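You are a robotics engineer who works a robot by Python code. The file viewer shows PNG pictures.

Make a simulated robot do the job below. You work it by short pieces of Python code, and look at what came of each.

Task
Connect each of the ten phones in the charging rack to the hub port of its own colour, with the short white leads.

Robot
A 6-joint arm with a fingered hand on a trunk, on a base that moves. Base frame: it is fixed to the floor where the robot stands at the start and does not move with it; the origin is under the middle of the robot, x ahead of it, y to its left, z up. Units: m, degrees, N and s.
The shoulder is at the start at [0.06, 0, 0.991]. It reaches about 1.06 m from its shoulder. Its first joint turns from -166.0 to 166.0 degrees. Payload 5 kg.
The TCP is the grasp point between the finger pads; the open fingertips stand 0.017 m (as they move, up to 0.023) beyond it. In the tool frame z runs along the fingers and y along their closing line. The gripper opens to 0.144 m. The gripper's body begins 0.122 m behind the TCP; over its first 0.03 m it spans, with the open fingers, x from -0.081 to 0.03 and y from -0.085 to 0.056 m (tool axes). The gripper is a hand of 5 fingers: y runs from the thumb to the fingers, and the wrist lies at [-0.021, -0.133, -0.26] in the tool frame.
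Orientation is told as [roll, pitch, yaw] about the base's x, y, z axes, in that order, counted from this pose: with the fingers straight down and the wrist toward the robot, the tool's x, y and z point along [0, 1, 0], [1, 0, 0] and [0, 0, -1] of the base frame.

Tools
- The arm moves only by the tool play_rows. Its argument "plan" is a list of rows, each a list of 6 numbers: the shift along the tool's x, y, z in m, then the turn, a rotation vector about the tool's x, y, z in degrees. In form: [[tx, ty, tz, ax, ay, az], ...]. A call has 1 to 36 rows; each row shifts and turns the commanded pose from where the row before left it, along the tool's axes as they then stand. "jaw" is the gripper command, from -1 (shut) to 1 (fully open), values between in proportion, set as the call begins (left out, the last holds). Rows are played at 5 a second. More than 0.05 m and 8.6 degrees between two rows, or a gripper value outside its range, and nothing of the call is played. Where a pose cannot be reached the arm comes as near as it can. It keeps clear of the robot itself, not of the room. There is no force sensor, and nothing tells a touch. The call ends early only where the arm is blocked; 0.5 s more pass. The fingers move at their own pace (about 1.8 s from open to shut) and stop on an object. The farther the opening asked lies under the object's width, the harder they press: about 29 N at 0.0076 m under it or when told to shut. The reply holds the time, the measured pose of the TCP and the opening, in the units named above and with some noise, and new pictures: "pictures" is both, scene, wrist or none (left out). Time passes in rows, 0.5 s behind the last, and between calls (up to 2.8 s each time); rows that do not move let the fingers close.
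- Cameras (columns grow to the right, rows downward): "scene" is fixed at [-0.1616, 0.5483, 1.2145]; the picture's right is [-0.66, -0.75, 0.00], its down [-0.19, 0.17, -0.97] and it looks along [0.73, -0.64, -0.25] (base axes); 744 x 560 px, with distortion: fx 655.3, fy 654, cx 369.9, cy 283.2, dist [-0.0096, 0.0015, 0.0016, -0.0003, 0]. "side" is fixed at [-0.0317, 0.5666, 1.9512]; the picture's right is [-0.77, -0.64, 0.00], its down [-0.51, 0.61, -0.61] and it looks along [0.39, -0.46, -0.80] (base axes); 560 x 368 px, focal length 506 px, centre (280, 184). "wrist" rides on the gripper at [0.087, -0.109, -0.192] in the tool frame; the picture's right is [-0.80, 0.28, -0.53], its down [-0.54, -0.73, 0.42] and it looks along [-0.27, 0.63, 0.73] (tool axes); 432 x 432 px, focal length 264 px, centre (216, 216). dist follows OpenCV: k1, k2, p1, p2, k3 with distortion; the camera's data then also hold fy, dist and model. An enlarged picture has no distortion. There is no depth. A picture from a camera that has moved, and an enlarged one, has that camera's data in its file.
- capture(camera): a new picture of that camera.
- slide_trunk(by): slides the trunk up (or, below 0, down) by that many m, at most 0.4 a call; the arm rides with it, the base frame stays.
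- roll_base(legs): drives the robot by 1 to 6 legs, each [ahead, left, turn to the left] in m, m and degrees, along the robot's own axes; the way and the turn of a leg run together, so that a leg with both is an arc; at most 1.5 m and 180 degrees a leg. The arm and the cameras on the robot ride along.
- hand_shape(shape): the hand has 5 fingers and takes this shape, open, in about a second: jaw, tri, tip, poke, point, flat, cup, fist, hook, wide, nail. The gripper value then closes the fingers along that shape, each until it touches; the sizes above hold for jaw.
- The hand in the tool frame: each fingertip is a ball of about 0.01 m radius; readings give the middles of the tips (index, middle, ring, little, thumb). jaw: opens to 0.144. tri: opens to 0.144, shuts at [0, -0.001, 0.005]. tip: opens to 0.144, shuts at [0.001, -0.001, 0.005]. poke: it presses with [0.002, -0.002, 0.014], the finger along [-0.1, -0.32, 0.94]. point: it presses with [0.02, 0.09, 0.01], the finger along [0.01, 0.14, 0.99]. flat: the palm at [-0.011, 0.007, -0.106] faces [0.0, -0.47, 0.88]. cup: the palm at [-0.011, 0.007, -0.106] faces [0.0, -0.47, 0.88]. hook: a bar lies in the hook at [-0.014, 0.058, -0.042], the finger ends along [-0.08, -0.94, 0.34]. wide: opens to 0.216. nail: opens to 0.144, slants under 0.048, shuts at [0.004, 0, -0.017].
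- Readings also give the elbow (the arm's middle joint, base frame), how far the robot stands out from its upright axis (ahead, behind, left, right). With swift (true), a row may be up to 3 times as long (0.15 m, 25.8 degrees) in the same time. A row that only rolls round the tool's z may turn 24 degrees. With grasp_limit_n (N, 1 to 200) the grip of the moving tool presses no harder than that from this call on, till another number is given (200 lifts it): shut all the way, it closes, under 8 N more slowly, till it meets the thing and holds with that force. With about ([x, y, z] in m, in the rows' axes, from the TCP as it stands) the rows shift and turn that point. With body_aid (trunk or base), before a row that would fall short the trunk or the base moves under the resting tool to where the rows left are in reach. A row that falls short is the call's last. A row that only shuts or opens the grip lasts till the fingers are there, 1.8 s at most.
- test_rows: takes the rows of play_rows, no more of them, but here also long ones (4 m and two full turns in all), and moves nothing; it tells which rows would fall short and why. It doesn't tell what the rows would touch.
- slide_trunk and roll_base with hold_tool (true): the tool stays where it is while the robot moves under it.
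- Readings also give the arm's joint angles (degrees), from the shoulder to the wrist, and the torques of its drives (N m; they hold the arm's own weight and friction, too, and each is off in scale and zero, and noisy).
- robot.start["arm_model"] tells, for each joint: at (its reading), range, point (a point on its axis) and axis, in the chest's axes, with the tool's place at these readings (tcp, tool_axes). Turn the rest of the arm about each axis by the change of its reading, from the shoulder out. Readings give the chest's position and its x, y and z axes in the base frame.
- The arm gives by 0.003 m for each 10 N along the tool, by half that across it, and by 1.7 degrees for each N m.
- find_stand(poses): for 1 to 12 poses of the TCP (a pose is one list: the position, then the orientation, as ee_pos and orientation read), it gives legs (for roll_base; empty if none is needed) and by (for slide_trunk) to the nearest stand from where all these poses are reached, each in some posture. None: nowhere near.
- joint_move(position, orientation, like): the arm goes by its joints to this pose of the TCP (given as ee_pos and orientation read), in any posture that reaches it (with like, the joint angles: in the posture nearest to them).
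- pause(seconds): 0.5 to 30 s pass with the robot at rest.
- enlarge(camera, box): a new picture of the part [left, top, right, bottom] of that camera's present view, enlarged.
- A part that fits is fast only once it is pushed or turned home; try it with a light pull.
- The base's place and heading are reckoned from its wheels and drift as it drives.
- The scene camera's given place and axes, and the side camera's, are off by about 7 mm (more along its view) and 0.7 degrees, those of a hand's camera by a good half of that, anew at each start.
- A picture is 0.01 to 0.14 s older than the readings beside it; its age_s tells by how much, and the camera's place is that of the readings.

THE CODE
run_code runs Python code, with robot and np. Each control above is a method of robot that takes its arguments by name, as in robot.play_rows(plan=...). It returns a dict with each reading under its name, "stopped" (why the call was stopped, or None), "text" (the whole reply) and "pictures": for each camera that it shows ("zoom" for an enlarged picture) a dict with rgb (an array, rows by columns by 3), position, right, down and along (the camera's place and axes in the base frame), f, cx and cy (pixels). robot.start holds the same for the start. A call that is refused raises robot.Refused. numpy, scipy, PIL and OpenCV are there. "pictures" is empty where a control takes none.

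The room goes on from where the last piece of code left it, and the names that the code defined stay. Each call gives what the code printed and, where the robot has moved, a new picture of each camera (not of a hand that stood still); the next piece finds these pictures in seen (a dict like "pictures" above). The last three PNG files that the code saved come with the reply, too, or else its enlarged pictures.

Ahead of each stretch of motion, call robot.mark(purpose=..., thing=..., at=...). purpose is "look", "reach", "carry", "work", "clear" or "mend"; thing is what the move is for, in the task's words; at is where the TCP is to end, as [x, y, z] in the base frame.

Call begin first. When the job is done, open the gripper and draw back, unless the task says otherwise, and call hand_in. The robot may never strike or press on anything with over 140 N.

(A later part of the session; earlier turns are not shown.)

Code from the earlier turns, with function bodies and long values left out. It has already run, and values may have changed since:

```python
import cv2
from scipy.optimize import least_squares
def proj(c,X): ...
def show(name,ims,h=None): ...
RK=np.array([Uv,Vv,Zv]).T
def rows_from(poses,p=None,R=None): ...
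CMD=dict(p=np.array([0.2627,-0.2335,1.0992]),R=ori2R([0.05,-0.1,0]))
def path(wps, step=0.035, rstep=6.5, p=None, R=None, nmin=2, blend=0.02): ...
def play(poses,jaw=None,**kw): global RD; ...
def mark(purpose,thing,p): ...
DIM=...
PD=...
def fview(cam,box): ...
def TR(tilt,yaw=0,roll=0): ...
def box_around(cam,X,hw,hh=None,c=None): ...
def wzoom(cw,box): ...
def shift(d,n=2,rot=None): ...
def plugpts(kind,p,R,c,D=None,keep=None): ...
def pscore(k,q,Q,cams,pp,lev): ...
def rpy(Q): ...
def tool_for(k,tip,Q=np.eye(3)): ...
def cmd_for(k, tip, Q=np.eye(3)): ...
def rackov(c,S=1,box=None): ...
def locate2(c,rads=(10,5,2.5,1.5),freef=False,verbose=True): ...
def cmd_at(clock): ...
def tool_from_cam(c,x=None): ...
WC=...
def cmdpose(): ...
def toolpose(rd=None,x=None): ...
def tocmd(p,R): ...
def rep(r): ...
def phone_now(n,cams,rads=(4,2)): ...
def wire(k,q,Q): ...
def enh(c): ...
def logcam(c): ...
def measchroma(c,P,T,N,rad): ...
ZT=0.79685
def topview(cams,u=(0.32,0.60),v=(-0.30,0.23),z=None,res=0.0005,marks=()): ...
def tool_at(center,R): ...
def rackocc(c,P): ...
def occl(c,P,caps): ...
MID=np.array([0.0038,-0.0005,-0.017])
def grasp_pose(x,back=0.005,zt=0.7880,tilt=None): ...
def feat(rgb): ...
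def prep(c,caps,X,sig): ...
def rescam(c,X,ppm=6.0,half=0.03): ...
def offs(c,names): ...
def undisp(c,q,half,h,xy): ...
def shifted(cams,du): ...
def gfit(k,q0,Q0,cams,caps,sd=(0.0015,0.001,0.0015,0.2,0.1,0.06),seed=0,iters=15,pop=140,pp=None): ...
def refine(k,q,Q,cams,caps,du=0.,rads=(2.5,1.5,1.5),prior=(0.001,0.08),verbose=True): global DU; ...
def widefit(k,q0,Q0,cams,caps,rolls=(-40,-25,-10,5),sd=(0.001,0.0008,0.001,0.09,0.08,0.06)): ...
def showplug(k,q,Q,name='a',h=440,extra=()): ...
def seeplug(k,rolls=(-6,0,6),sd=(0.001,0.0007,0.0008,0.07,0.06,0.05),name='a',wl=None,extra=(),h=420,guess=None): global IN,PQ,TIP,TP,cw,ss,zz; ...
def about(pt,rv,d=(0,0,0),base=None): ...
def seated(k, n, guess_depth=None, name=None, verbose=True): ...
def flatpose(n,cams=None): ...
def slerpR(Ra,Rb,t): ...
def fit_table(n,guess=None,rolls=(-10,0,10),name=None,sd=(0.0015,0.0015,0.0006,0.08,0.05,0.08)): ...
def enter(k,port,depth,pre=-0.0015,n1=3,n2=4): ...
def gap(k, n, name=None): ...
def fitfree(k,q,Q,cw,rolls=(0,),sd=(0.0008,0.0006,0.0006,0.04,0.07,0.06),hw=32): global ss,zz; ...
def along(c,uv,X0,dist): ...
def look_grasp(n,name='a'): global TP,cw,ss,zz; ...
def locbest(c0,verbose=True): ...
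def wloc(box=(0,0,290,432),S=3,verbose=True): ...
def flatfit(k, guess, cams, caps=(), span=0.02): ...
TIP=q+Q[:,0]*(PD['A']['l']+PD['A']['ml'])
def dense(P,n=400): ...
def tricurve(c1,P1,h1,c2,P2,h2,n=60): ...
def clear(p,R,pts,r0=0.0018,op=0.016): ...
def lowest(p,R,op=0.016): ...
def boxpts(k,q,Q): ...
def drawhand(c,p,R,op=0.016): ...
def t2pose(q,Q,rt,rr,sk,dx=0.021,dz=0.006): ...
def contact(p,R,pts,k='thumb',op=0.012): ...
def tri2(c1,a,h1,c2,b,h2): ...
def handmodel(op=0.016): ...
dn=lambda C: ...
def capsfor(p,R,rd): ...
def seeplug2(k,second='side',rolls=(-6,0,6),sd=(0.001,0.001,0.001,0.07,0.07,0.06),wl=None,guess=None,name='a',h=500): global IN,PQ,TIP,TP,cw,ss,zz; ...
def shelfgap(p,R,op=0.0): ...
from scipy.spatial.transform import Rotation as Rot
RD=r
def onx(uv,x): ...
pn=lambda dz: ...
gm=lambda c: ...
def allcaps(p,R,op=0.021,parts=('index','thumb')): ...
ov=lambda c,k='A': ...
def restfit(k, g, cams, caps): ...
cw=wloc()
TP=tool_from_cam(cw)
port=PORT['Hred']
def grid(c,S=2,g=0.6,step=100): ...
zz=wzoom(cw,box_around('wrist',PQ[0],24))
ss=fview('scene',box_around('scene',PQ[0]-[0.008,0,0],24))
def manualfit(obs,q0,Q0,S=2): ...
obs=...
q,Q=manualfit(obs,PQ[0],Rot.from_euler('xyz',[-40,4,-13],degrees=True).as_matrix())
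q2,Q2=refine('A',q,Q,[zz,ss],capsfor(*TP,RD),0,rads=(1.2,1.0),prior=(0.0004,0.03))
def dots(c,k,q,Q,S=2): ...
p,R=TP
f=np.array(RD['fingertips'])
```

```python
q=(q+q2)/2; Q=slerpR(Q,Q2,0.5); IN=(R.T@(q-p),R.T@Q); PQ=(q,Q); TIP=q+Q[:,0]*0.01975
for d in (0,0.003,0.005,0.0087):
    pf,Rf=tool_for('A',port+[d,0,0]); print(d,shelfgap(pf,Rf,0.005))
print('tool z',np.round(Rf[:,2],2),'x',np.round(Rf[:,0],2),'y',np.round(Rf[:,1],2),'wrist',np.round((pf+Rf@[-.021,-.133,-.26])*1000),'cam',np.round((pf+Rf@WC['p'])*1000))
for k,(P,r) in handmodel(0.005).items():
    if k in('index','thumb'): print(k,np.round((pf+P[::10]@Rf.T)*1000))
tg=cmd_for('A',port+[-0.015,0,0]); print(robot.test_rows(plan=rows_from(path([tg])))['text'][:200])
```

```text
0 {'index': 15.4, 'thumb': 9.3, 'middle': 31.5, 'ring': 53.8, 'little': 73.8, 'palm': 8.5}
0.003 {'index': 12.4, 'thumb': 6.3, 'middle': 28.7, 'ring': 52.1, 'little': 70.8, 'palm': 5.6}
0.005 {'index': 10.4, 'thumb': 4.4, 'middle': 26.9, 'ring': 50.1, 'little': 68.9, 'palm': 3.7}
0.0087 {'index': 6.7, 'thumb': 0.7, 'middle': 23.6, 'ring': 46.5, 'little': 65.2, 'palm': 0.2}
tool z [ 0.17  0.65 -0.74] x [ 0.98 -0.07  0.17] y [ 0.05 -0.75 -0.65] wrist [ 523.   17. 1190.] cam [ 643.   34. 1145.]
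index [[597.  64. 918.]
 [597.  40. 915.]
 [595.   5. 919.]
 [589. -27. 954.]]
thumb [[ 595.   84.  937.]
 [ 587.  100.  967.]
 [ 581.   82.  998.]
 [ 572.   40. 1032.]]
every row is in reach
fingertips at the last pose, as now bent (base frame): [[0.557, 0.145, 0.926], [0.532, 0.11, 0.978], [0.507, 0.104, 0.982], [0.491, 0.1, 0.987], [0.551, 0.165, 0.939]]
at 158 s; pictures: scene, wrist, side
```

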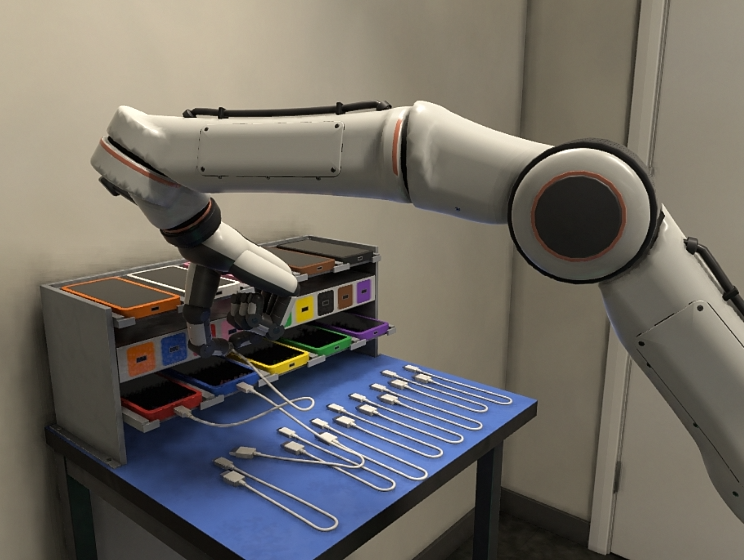

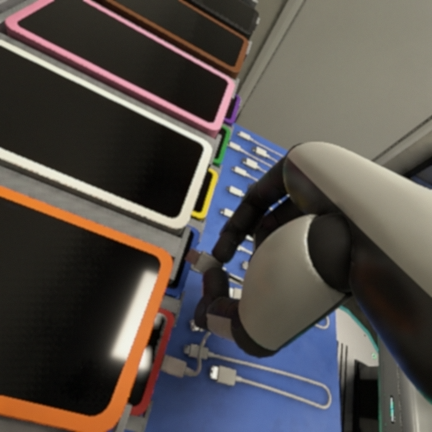

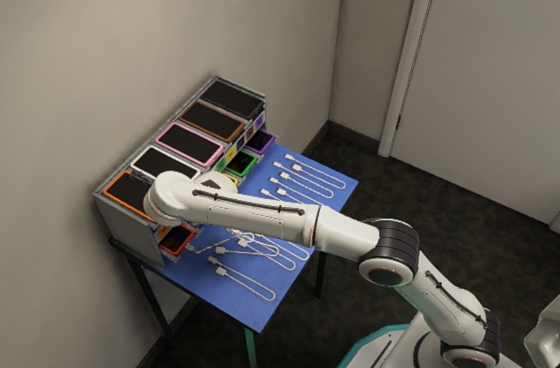

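```python
tg=cmd_for('A',port+[-0.020,0,0])
r=play(path([tg],rstep=7),jaw=-1,grasp_limit_n=16,pictures='none')
seeplug2('A',second='scene',rolls=(-8,0,8),sd=(0.001,0.001,0.001,0.07,0.07,0.07),h=600); print((TIP-port)*1000)
s1=fview('scene',box_around('scene',port-[0.02,0,0],60)); show('b',[enh(s1)],700)
```

```text
t 159.6 stop None cmd [566.1  85.4 913.5] open 0.003 tips [  4.8  10.1 -17.5   3.4 -15.3 -17. ] tq [0.83, -29.61, 0.19, -19.02, -0.06, -0.45, -0.05] chz 0.8709
loc inliers 88 d [ 0.2 -1.  -0.3]
   [576.15  78.79 924.23] [6.9 1.3 1.6] 20.3 -0.15
   [575.97  78.76 924.19] [7.3 1.4 1.6] 19.6 -0.3
   [576.02  78.9  924.68] [ 1.2 -0.4  2. ] 16.6 -0.35
  ref [576.26  78.72 924.16] [5.7 1.  1.4] du 0.18 n [46, 40] med 0.27 sd [0.06 0.03 0.03 0.32 0.17 0.12]
in hand [10.89 -1.03 -9.  ] [-35.2  -3.3  -2.8] tip [596.    79.2  923.83] tool-cmd [ 1.09 -0.76  1.53]
balls in plug frame [ -7.1 -13.5  -0.9] [-9.6  7.6 13.1]
[-19.9008  -0.1115  -1.1727]
at 160 s; pictures: scene, wrist, side, a.png, b.png
```

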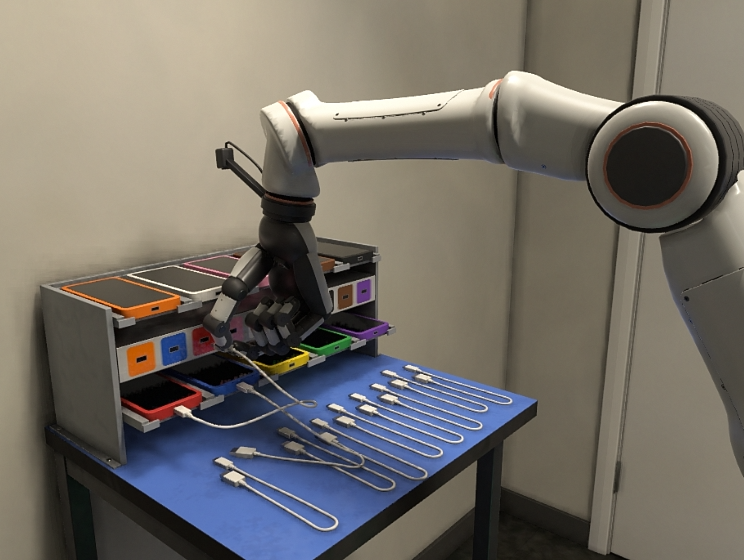

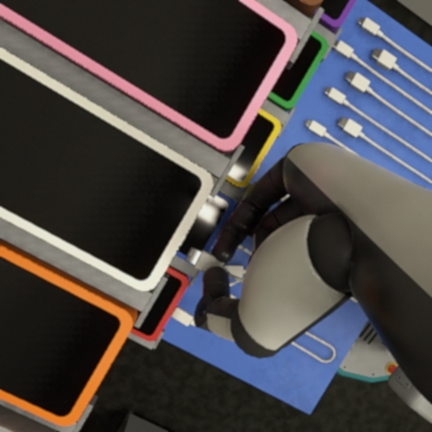

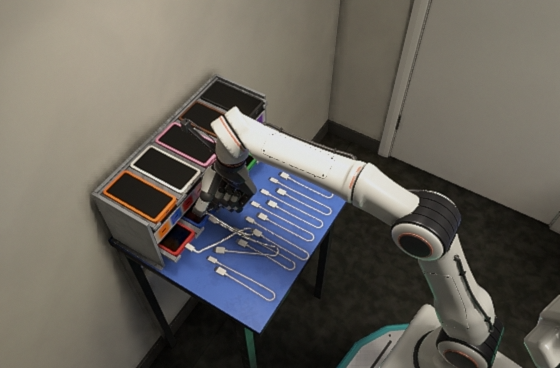

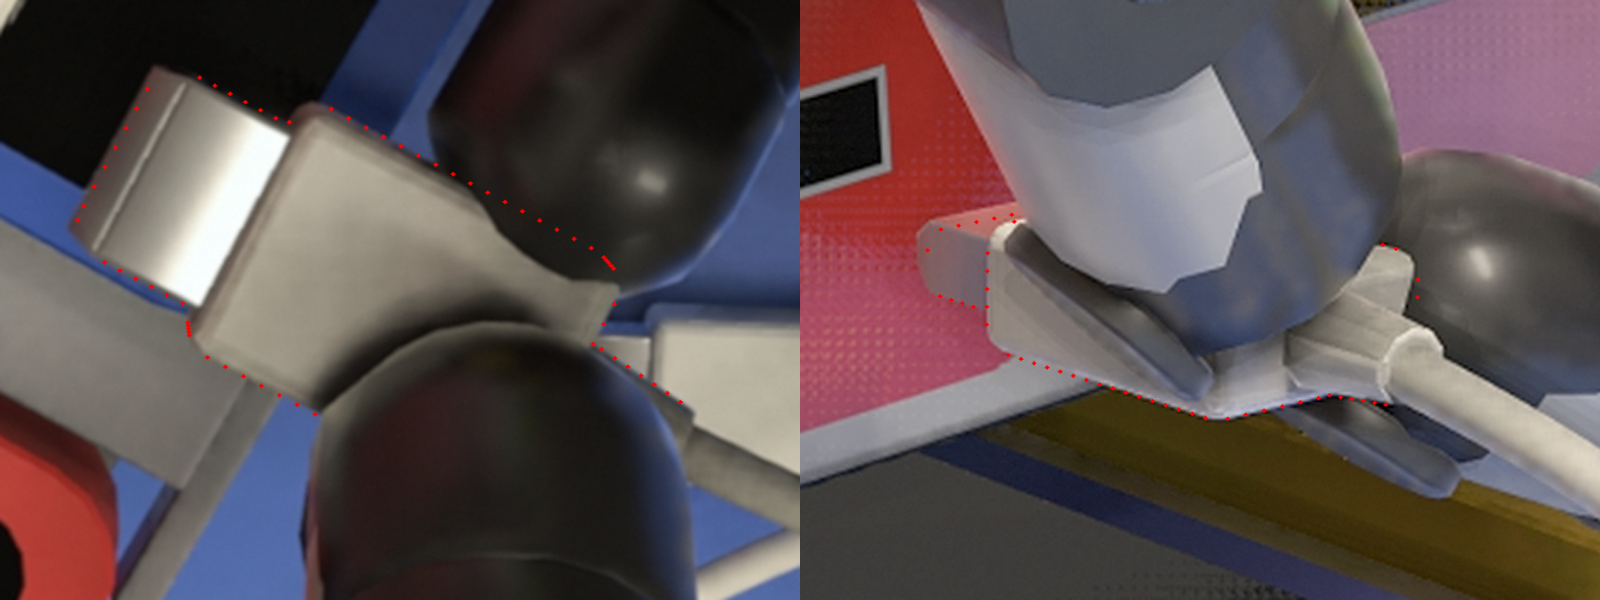

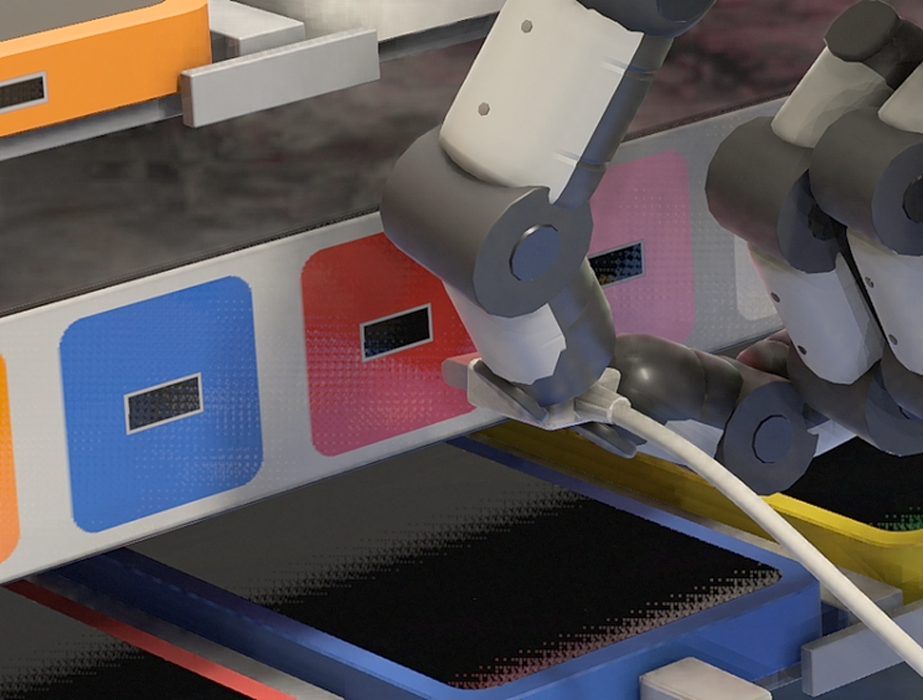

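```python
r=play(path([cmd_for('A',port+[-0.002,0,0])],step=0.006,nmin=4),pictures='none')
cw=wloc(); TP=tool_from_cam(cw); p,R=TP; q,Q=p+R@IN[0],R@IN[1]
print('rigid',np.round((q+Q[:,0]*.01975-port)*1000,2),rpy(Q),'tool-cmd',(p-cmdpose()[0])*1000)
ss=fview('scene',box_around('scene',q+[0.005,0,0],24)); dd=fview('side',box_around('side',q+[0.005,0,0],16))
show('a',[dots(ss,'A',q,Q),dots(dd,'A',q,Q)],640)
```

```text
t 160.9 stop None cmd [584.4  85.3 913.6] open 0.0049 tips [  4.5  11.2 -17.5   2.9 -15.  -17.8] tq [1.14, -29.24, 0.74, -18.19, -0.71, -0.69, 0.02] chz 0.8709
loc inliers 59 d [ 2.1 -2.7 -0.5]
rigid [-3.13  0.33 -0.65] [ 0.1  0.6 -0.1] tool-cmd [-0.2081 -0.4315  1.2142]
at 161 s; pictures: scene, wrist, side, a.png
```

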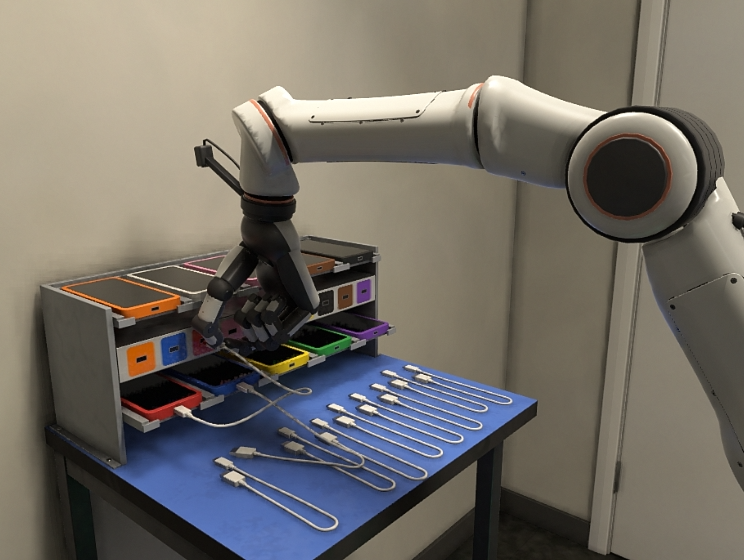

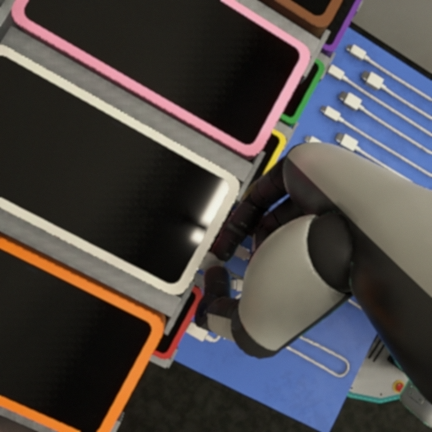

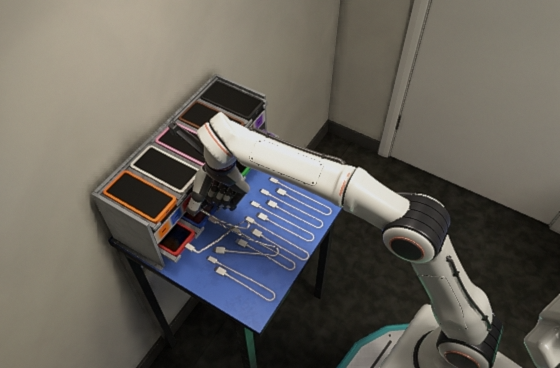

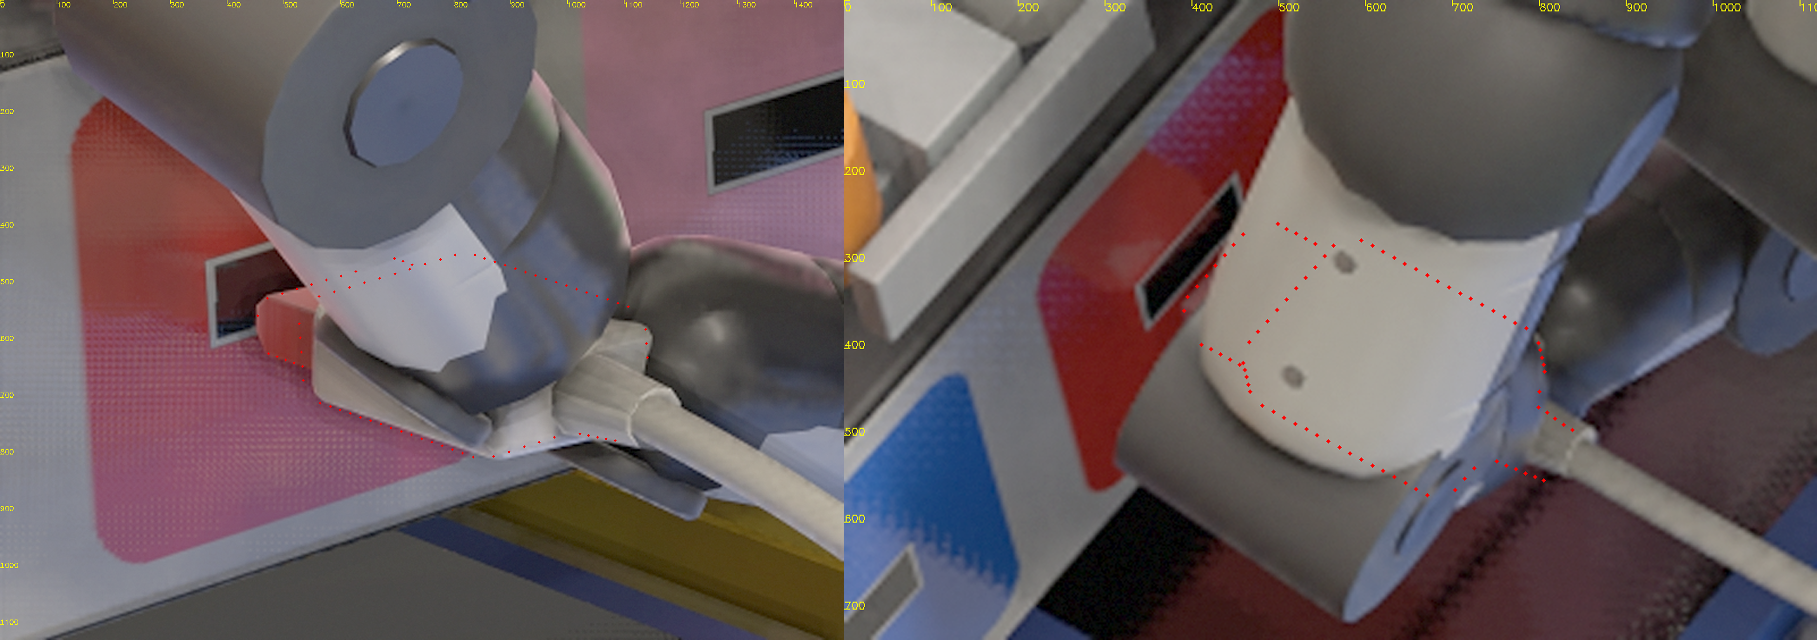

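```python
mark('work','wide plug into the red hub port',cmd_for('A',port+[0.0087,0,0])[0])
t6=RD['joint torques']; print(t6)
def hubcheck(k,port,name='a',fit=True):
    global cw,TP,PQ,TIP,ss,dd
    cw=wloc(); TP=tool_from_cam(cw); p,R=TP; q,Q=p+R@IN[0],R@IN[1]; L=PD[k]['l']+PD[k]['ml']
    print('rigid',np.round((q+Q[:,0]*L-port)*1000,2),rpy(Q),'tool-cmd',np.round((p-cmdpose()[0])*1000,2))
    ss=fview('scene',box_around('scene',q+[0.005,0,0],24)); PQ=(q,Q); TIP=q+Q[:,0]*L
    im=dots(ss,k,q,Q)
    for uv in proj(ss,plugpts(k,port-[PD[k]['l'],0,0],np.eye(3),ss)[0]): cv2.circle(im,(int(uv[0]*2+1),int(uv[1]*2+1)),2,(0,255,0),-1)
    show(name,[im],800)
r=play(path([cmd_for('A',port+[-0.0005,0,0])],nmin=2)+path([cmd_for('A',port+[0.004,0,-0.0002])],p=cmd_for('A',port+[-0.0005,0,0])[0],nmin=2),pictures='none')
hubcheck('A',port)
```

```text
[1.14, -29.24, 0.74, -18.19, -0.71, -0.69, 0.02]
t 162.0 stop None cmd [591.6  84.9 913.7] open 0.005 tips [  5.3  11.5 -17.1   2.5 -14.4 -17.9] tq [1.37, -28.98, 0.04, -20.14, -0.93, -1.92, 0.24] chz 0.8709
loc inliers 46 d [ 0.8 -1.3  1.1]
rigid [ 2.45 -0.1   0.17] [-0.1 -0.2  0. ] tool-cmd [-1.75 -0.59  1.48]
at 162 s; pictures: scene, wrist, side, a.png
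```

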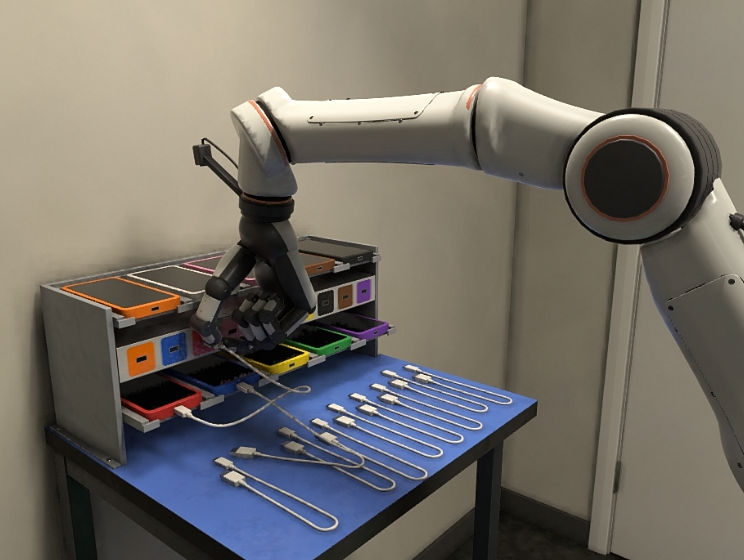

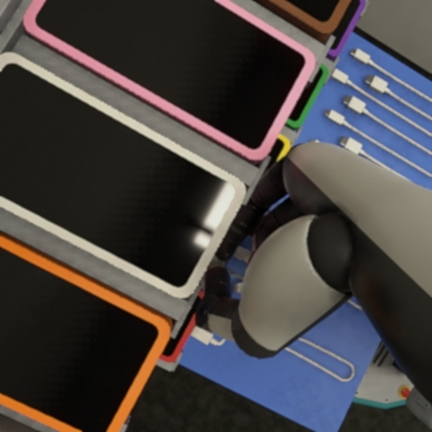

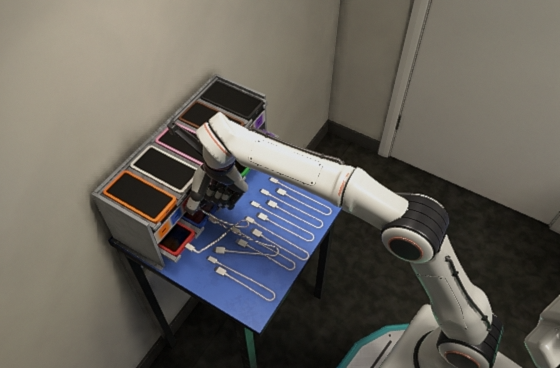

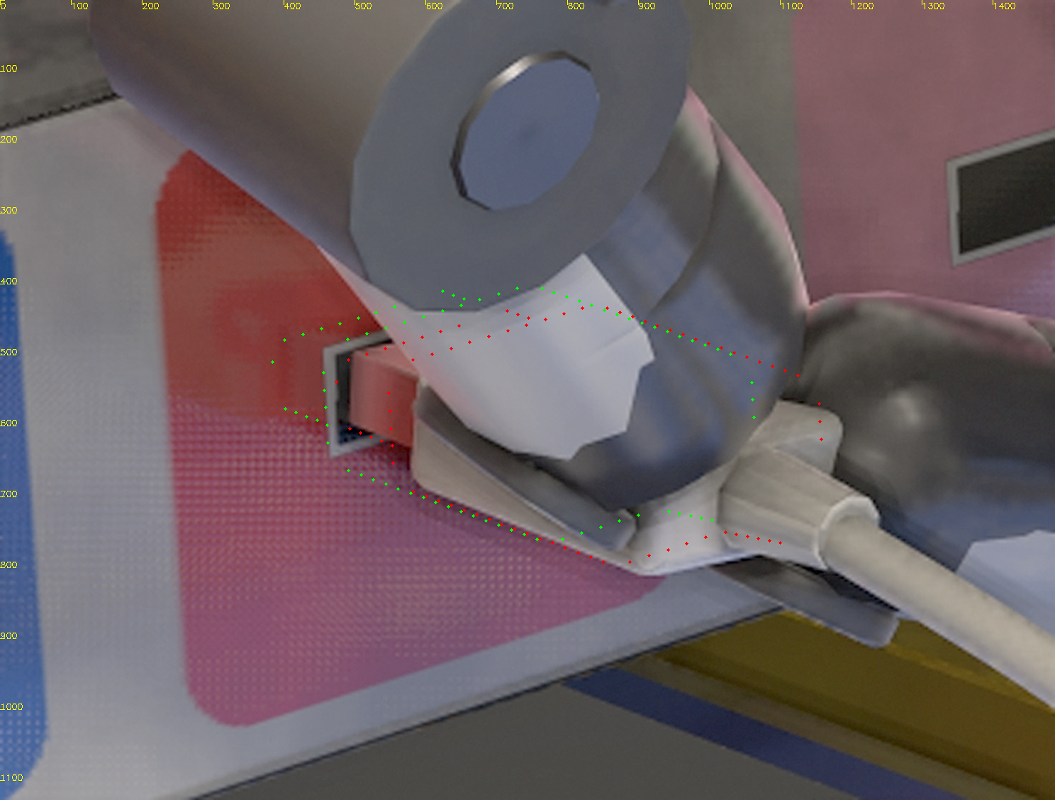

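```python
sp=fview('scene',box_around('scene',port+[-0.003,0.003,0],12))
im=grid(sp,2,0.7)
D=PD['A']
rect_=lambda w,h,u=0:np.array([[u,y,z] for y,z in [(w,h),(-w,h),(-w,-h),(w,-h),(w,h)]])
for uv in proj(sp,dn(dn(rect_(D['mw'],D['mh'])))+port): cv2.circle(im,(int(uv[0]*2+1),int(uv[1]*2+1)),2,(0,255,0),-1)
show('a',[im],1000); print(DIM); print('px/mm',2*sp['f']/np.linalg.norm(port-sp['p'])/1000)
```

```text
{'hw': np.float64(0.0064940521050384165), 'hh': np.float64(0.00282768549211763), 'sw': np.float64(0.018199470570740714), 'sh': np.float64(0.01846978522564003), 'pw': np.float64(0.0047246680523185675), 'ph': np.float64(0.0017418052997875573), 'top': np.float64(0.006767318033612682), 'sf': np.float64(0.006628258993685602), 'scw': np.float64(0.034939662675164865)}
px/mm 22.975610886416426
at 162 s; pictures: a.png
```

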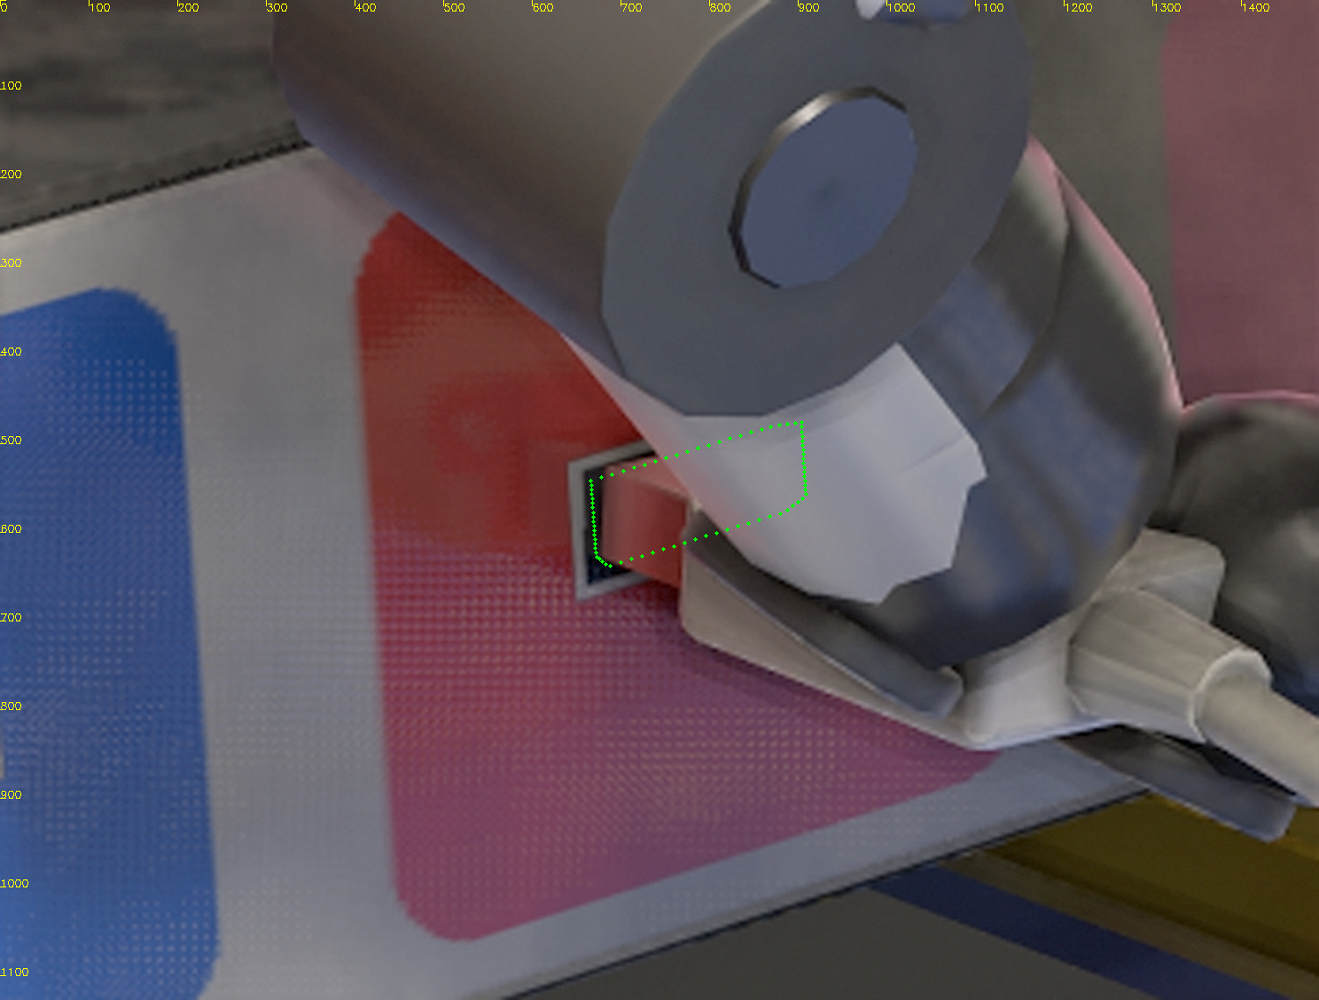

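```python
r=play(shift([0.0005,0,-0.0005],1)+path([(CMD['p']+RK@np.array([0.004,0,-0.0006]),CMD['R'])],p=CMD['p']+RK@np.array([0.0005,0,-0.0005]),nmin=2),pictures='none')
hubcheck('A',port)
```

```text
t 163.1 stop None cmd [595.6  85.  913.1] open 0.0052 tips [  5.4  11.5 -16.4   2.5 -14.4 -17.9] tq [2.85, -29.56, 0.07, -20.18, -0.99, -2.41, 0.37] chz 0.8709
loc inliers 46 d [ 0.8 -1.2  1.7]
rigid [ 6.43  0.41 -0.61] [-0.2 -0.2 -0.1] tool-cmd [-1.77 -0.03  1.29]
at 163 s; pictures: scene, wrist, side, a.png
```

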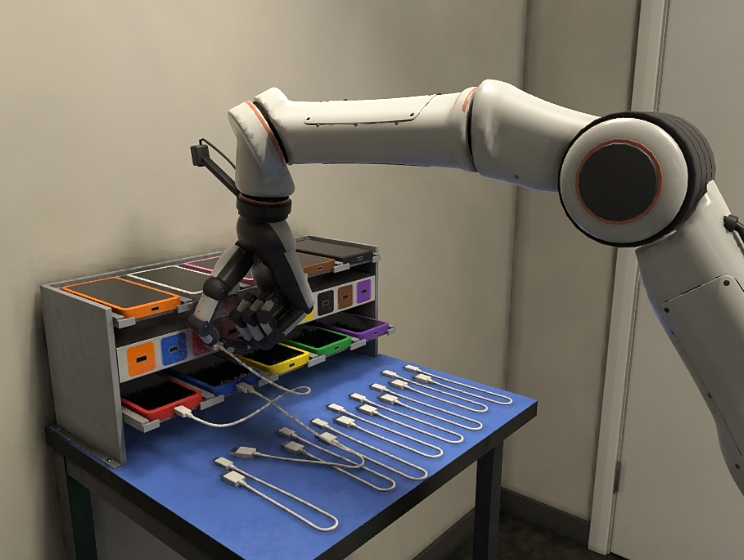

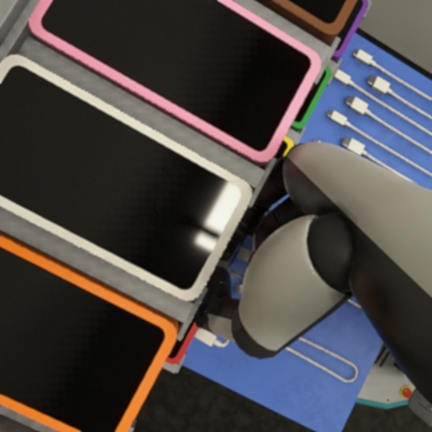

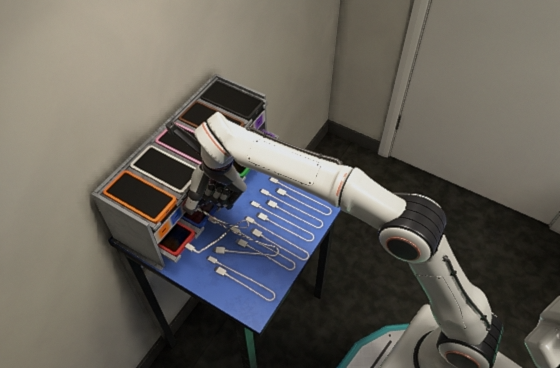

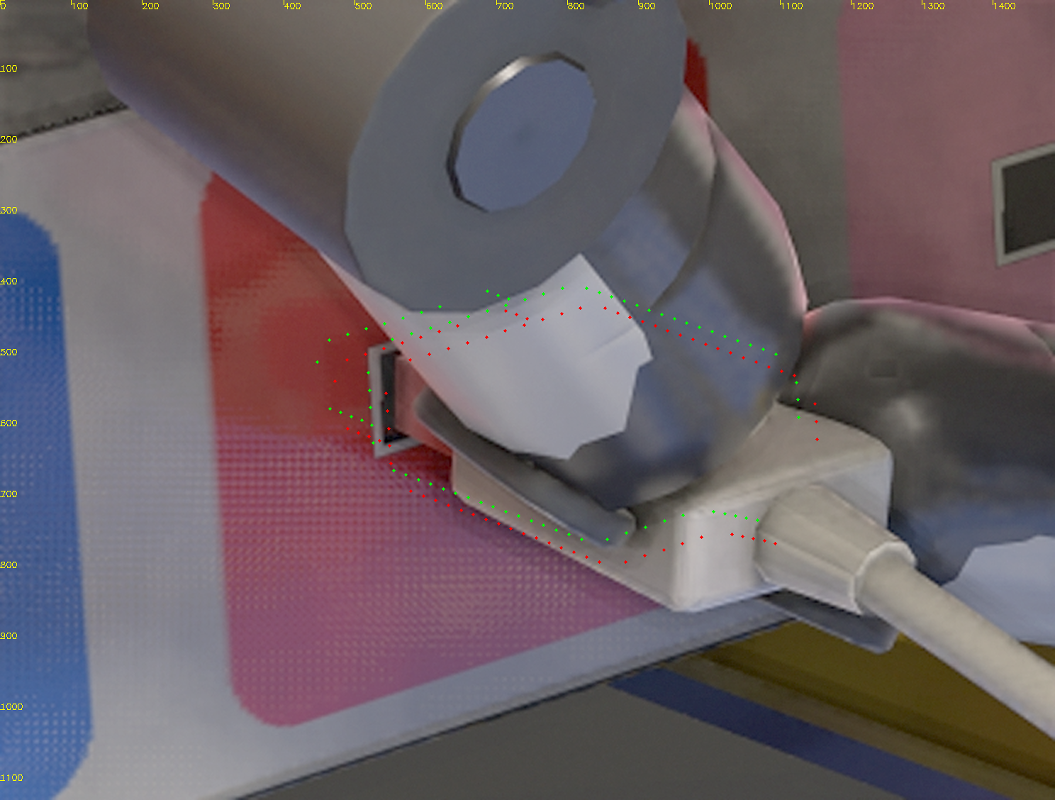

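```python
q0=port+[0.001-0.01975,0,-0.0018]; Q0=Rot.from_euler('xyz',[0,-5,0],degrees=True).as_matrix()
ss=fview('scene',box_around('scene',q0,24)); dd=fview('side',box_around('side',q0-[0.005,0,0],16)); zz=wzoom(cw,box_around('wrist',q0-[0.01,0,0],24))
show('a',[grid(ss)]); show('b',[grid(dd),grid(zz)],736)
```

```text
at 163 s; pictures: a.png, b.png
```

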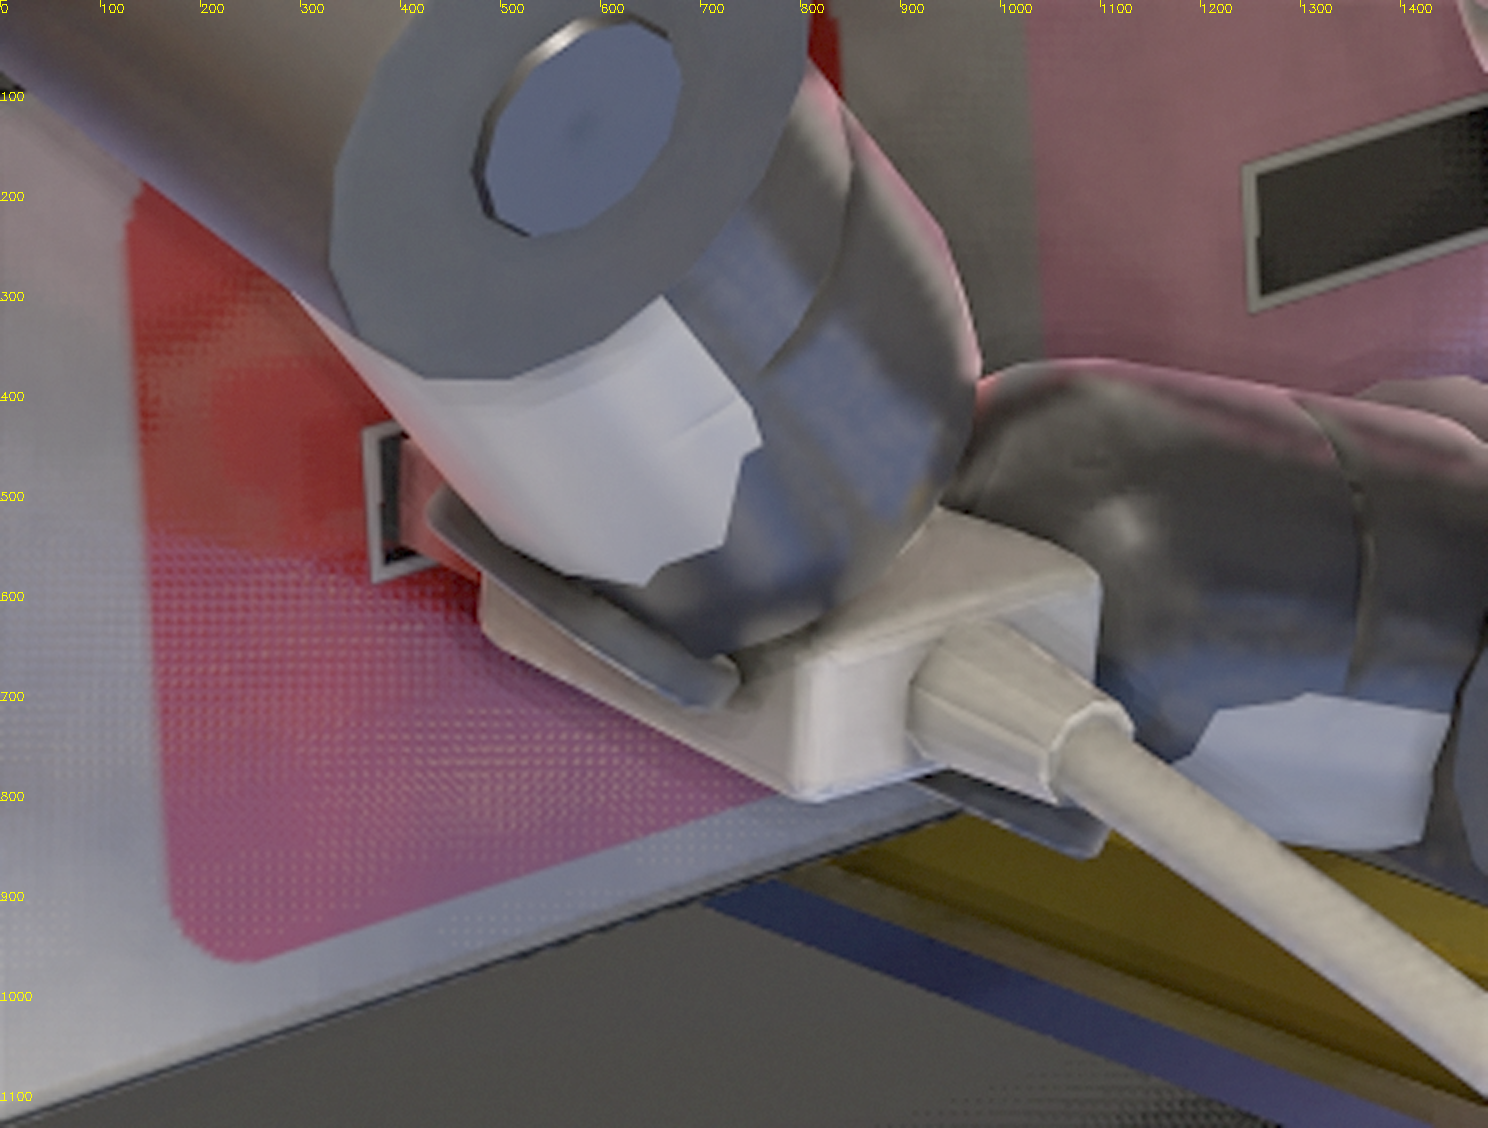

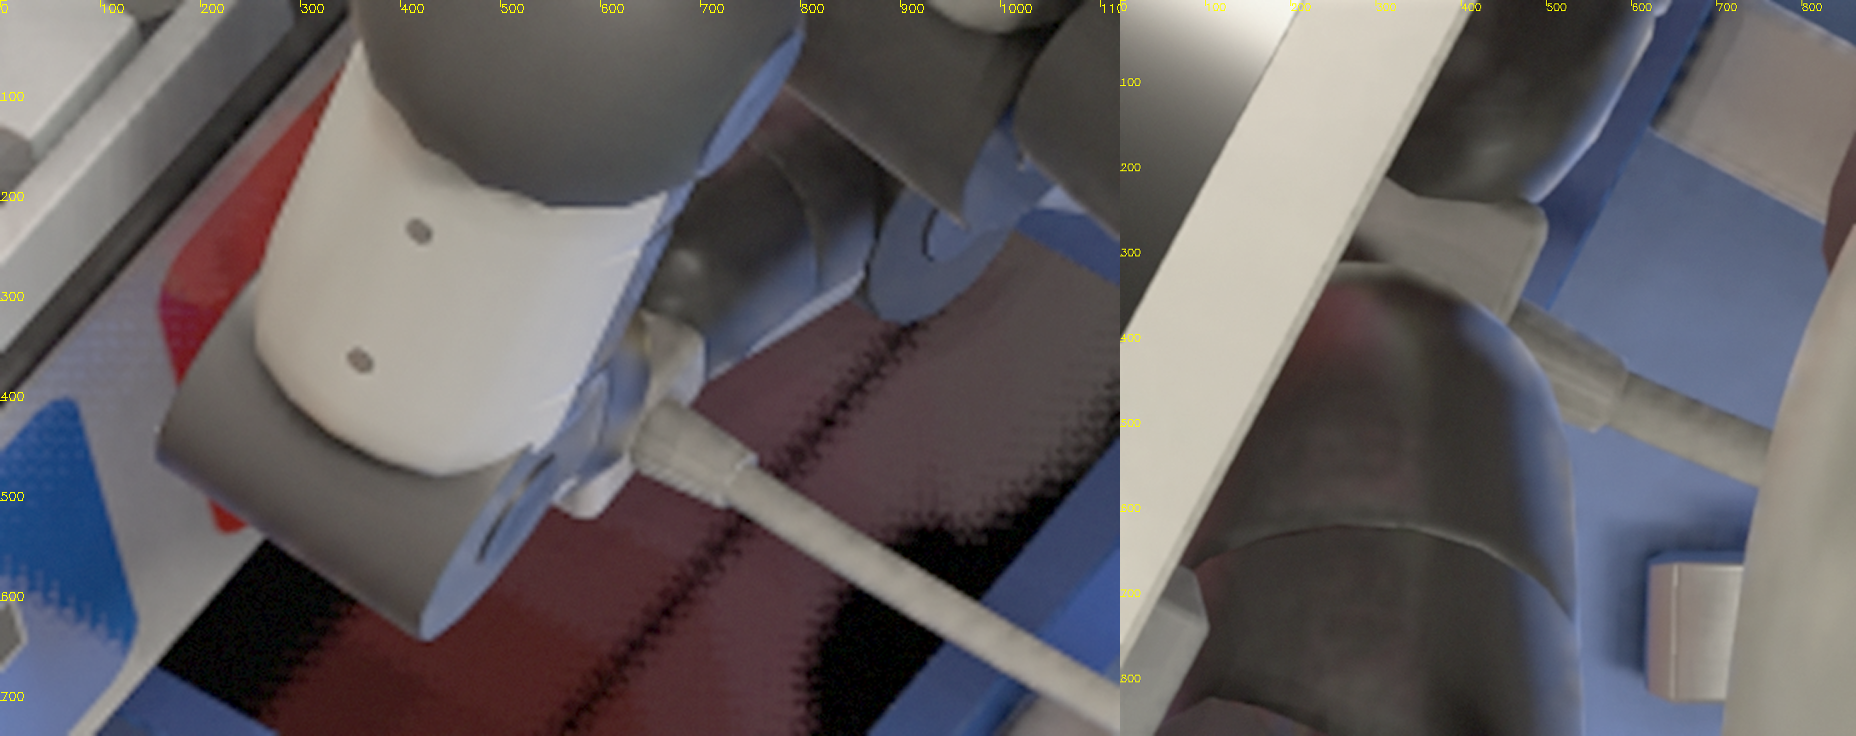

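```python
obs=[(ss,(-19,0,0),(1090,752)),(ss,(-10.4,7.4,-3.5),(803,798)),(ss,(-10.4,-7.4,3.5),(1095,573)),(ss,(10.4,7.4,-3.5),(484,630)),(dd,(-19,0,0),(738,482)),(zz,(-19,0,0),(578,464)),(zz,(-10.5,-7.5,3),(495,249))]
q,Q=manualfit(obs,q0,Q0)
caps=allcaps(*TP,op=0.005,parts=('thumb',))
q,Q=refine('A',q,Q,[zz,ss,dd],capsfor(*TP,RD),0,rads=(1.2,1.0),prior=(0.0005,0.04))
print('tip',(q+Q[:,0]*.01975-port)*1000)
show('a',[dots(ss,'A',q,Q),dots(dd,'A',q,Q)],640)
p,R=TP; f=np.array(RD['fingertips']); print([np.round(Q.T@(p+R@f[i]-q)*1000,1) for i in (0,4)])
```

```text
[597.8   78.44 922.74] [ 5.4 -7.1  2.4] [ 0.  -0.   0.1 -0.1  0.2  0.  -0.1  0.1  0.  -0.1 -0.7 -0.1 -0.   0.4]
  ref [597.84  78.49 922.67] [ 4.5 -7.3  2.7] du -0.07 n [7, 45, 24] med 0.21 sd [0.04 0.05 0.04 0.29 0.21 0.22]
tip [1.5044 0.107  0.1898]
[array([ -2.2, -12.7,   0.5]), array([-3.7,  9.2, 14.7])]
at 163 s; pictures: a.png
```

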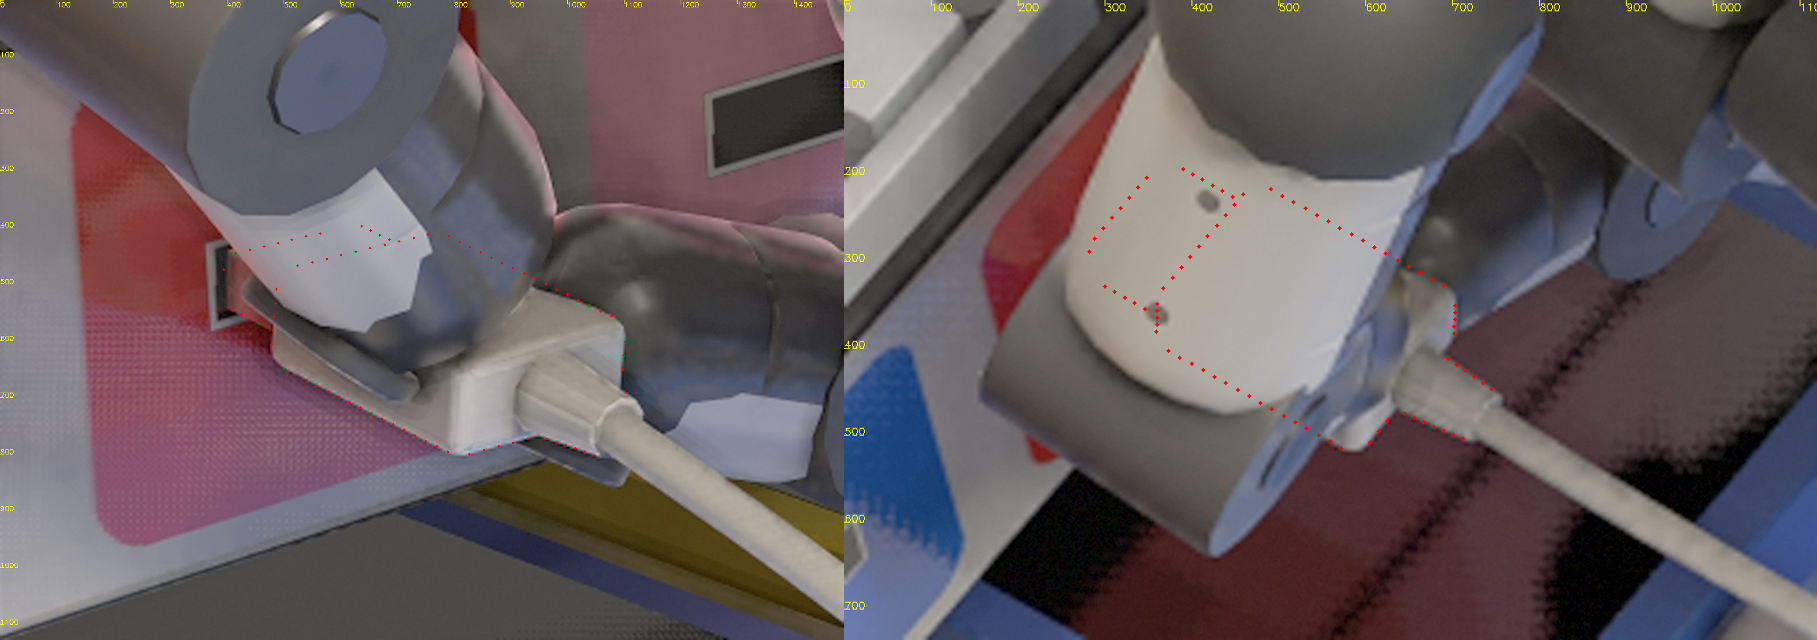

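```python
IN=(R.T@(q-p),R.T@Q); PQ=(q,Q); TIP=q+Q[:,0]*.01975
g0,R0_=cmdpose()
Rl=TR(8,52,3); Ql=Rl@IN[1]; print('plug at laying',rpy(Ql))
ql=np.array([0.480,0.203,0]); pl=ql-Rl@IN[0]; pl[2]=ZT+0.0135-(Rl@MID)[2]
print('plug lowest',(boxpts('A',pl+Rl@IN[0],Ql)[:42,2].min()-ZT)*1000)
mark('mend','wide plug of the red phone\'s lead',tocmd(pl,Rl)[0])
P=path([tocmd(g0+[-0.02,0,0],R0_),tocmd(np.array([0.52,0.135,0.905]),slerpR(R0_,Rl,0.45)),tocmd(pl+[0,-0.008,0.06],slerpR(R0_,Rl,0.9)),tocmd(pl+[0,0,0.012],Rl)],step=0.025,rstep=7,blend=0.02)
t=robot.test_rows(plan=rows_from(P))['text']; print(len(P),t[:60])
r=play(P,pictures='none')
seeplug2('A',second='side',rolls=(-12,0,12),sd=(0.0015,0.0015,0.0015,0.1,0.12,0.1),h=500)
print('plug lowest',(boxpts('A',*PQ)[:42,2].min()-ZT)*1000)
```

```text
plug at laying [-27.5  -0.7  55.6]
plug lowest -1.206080240333085
11 every row is in reach
fingertips at the last pose, as now be
t 165.7 stop None cmd [476.2 200.1 805. ] open 0.0066 tips [  6.1  13.2 -15.8   4.  -15.1 -17.9] tq [1.04, -23.37, 0.15, -17.71, -1.82, -0.96, 0.16] chz 0.8709
loc inliers 35 d [-0.8 -0.8  4.7]
   [479.   204.54 821.91] [-26.3  -0.4  54.4] 10.9 1.99
   [479.09 204.37 821.29] [-26.7  -3.7  55.7] 9.8 1.78
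   [478.87 204.23 821.11] [-26.7  -4.5  56.1] 7.0 1.47
  ref [478.85 205.22 823.03] [-26.1   0.3  53.5] du 2.06 n [55, 35] med 0.23 sd [0.11 0.22 0.41 0.85 0.61 0.5 ]
in hand [  9.84   1.19 -12.15] [-30.2  -7.    1.2] tip [490.6  221.09 822.93] tool-cmd [-3.95 -0.01  4.82]
balls in plug frame [ -4.5 -11.9  -3.3] [-6.2 11.8 12.5]
plug lowest 18.948477402823684
at 166 s; pictures: scene, wrist, side, a.png
```

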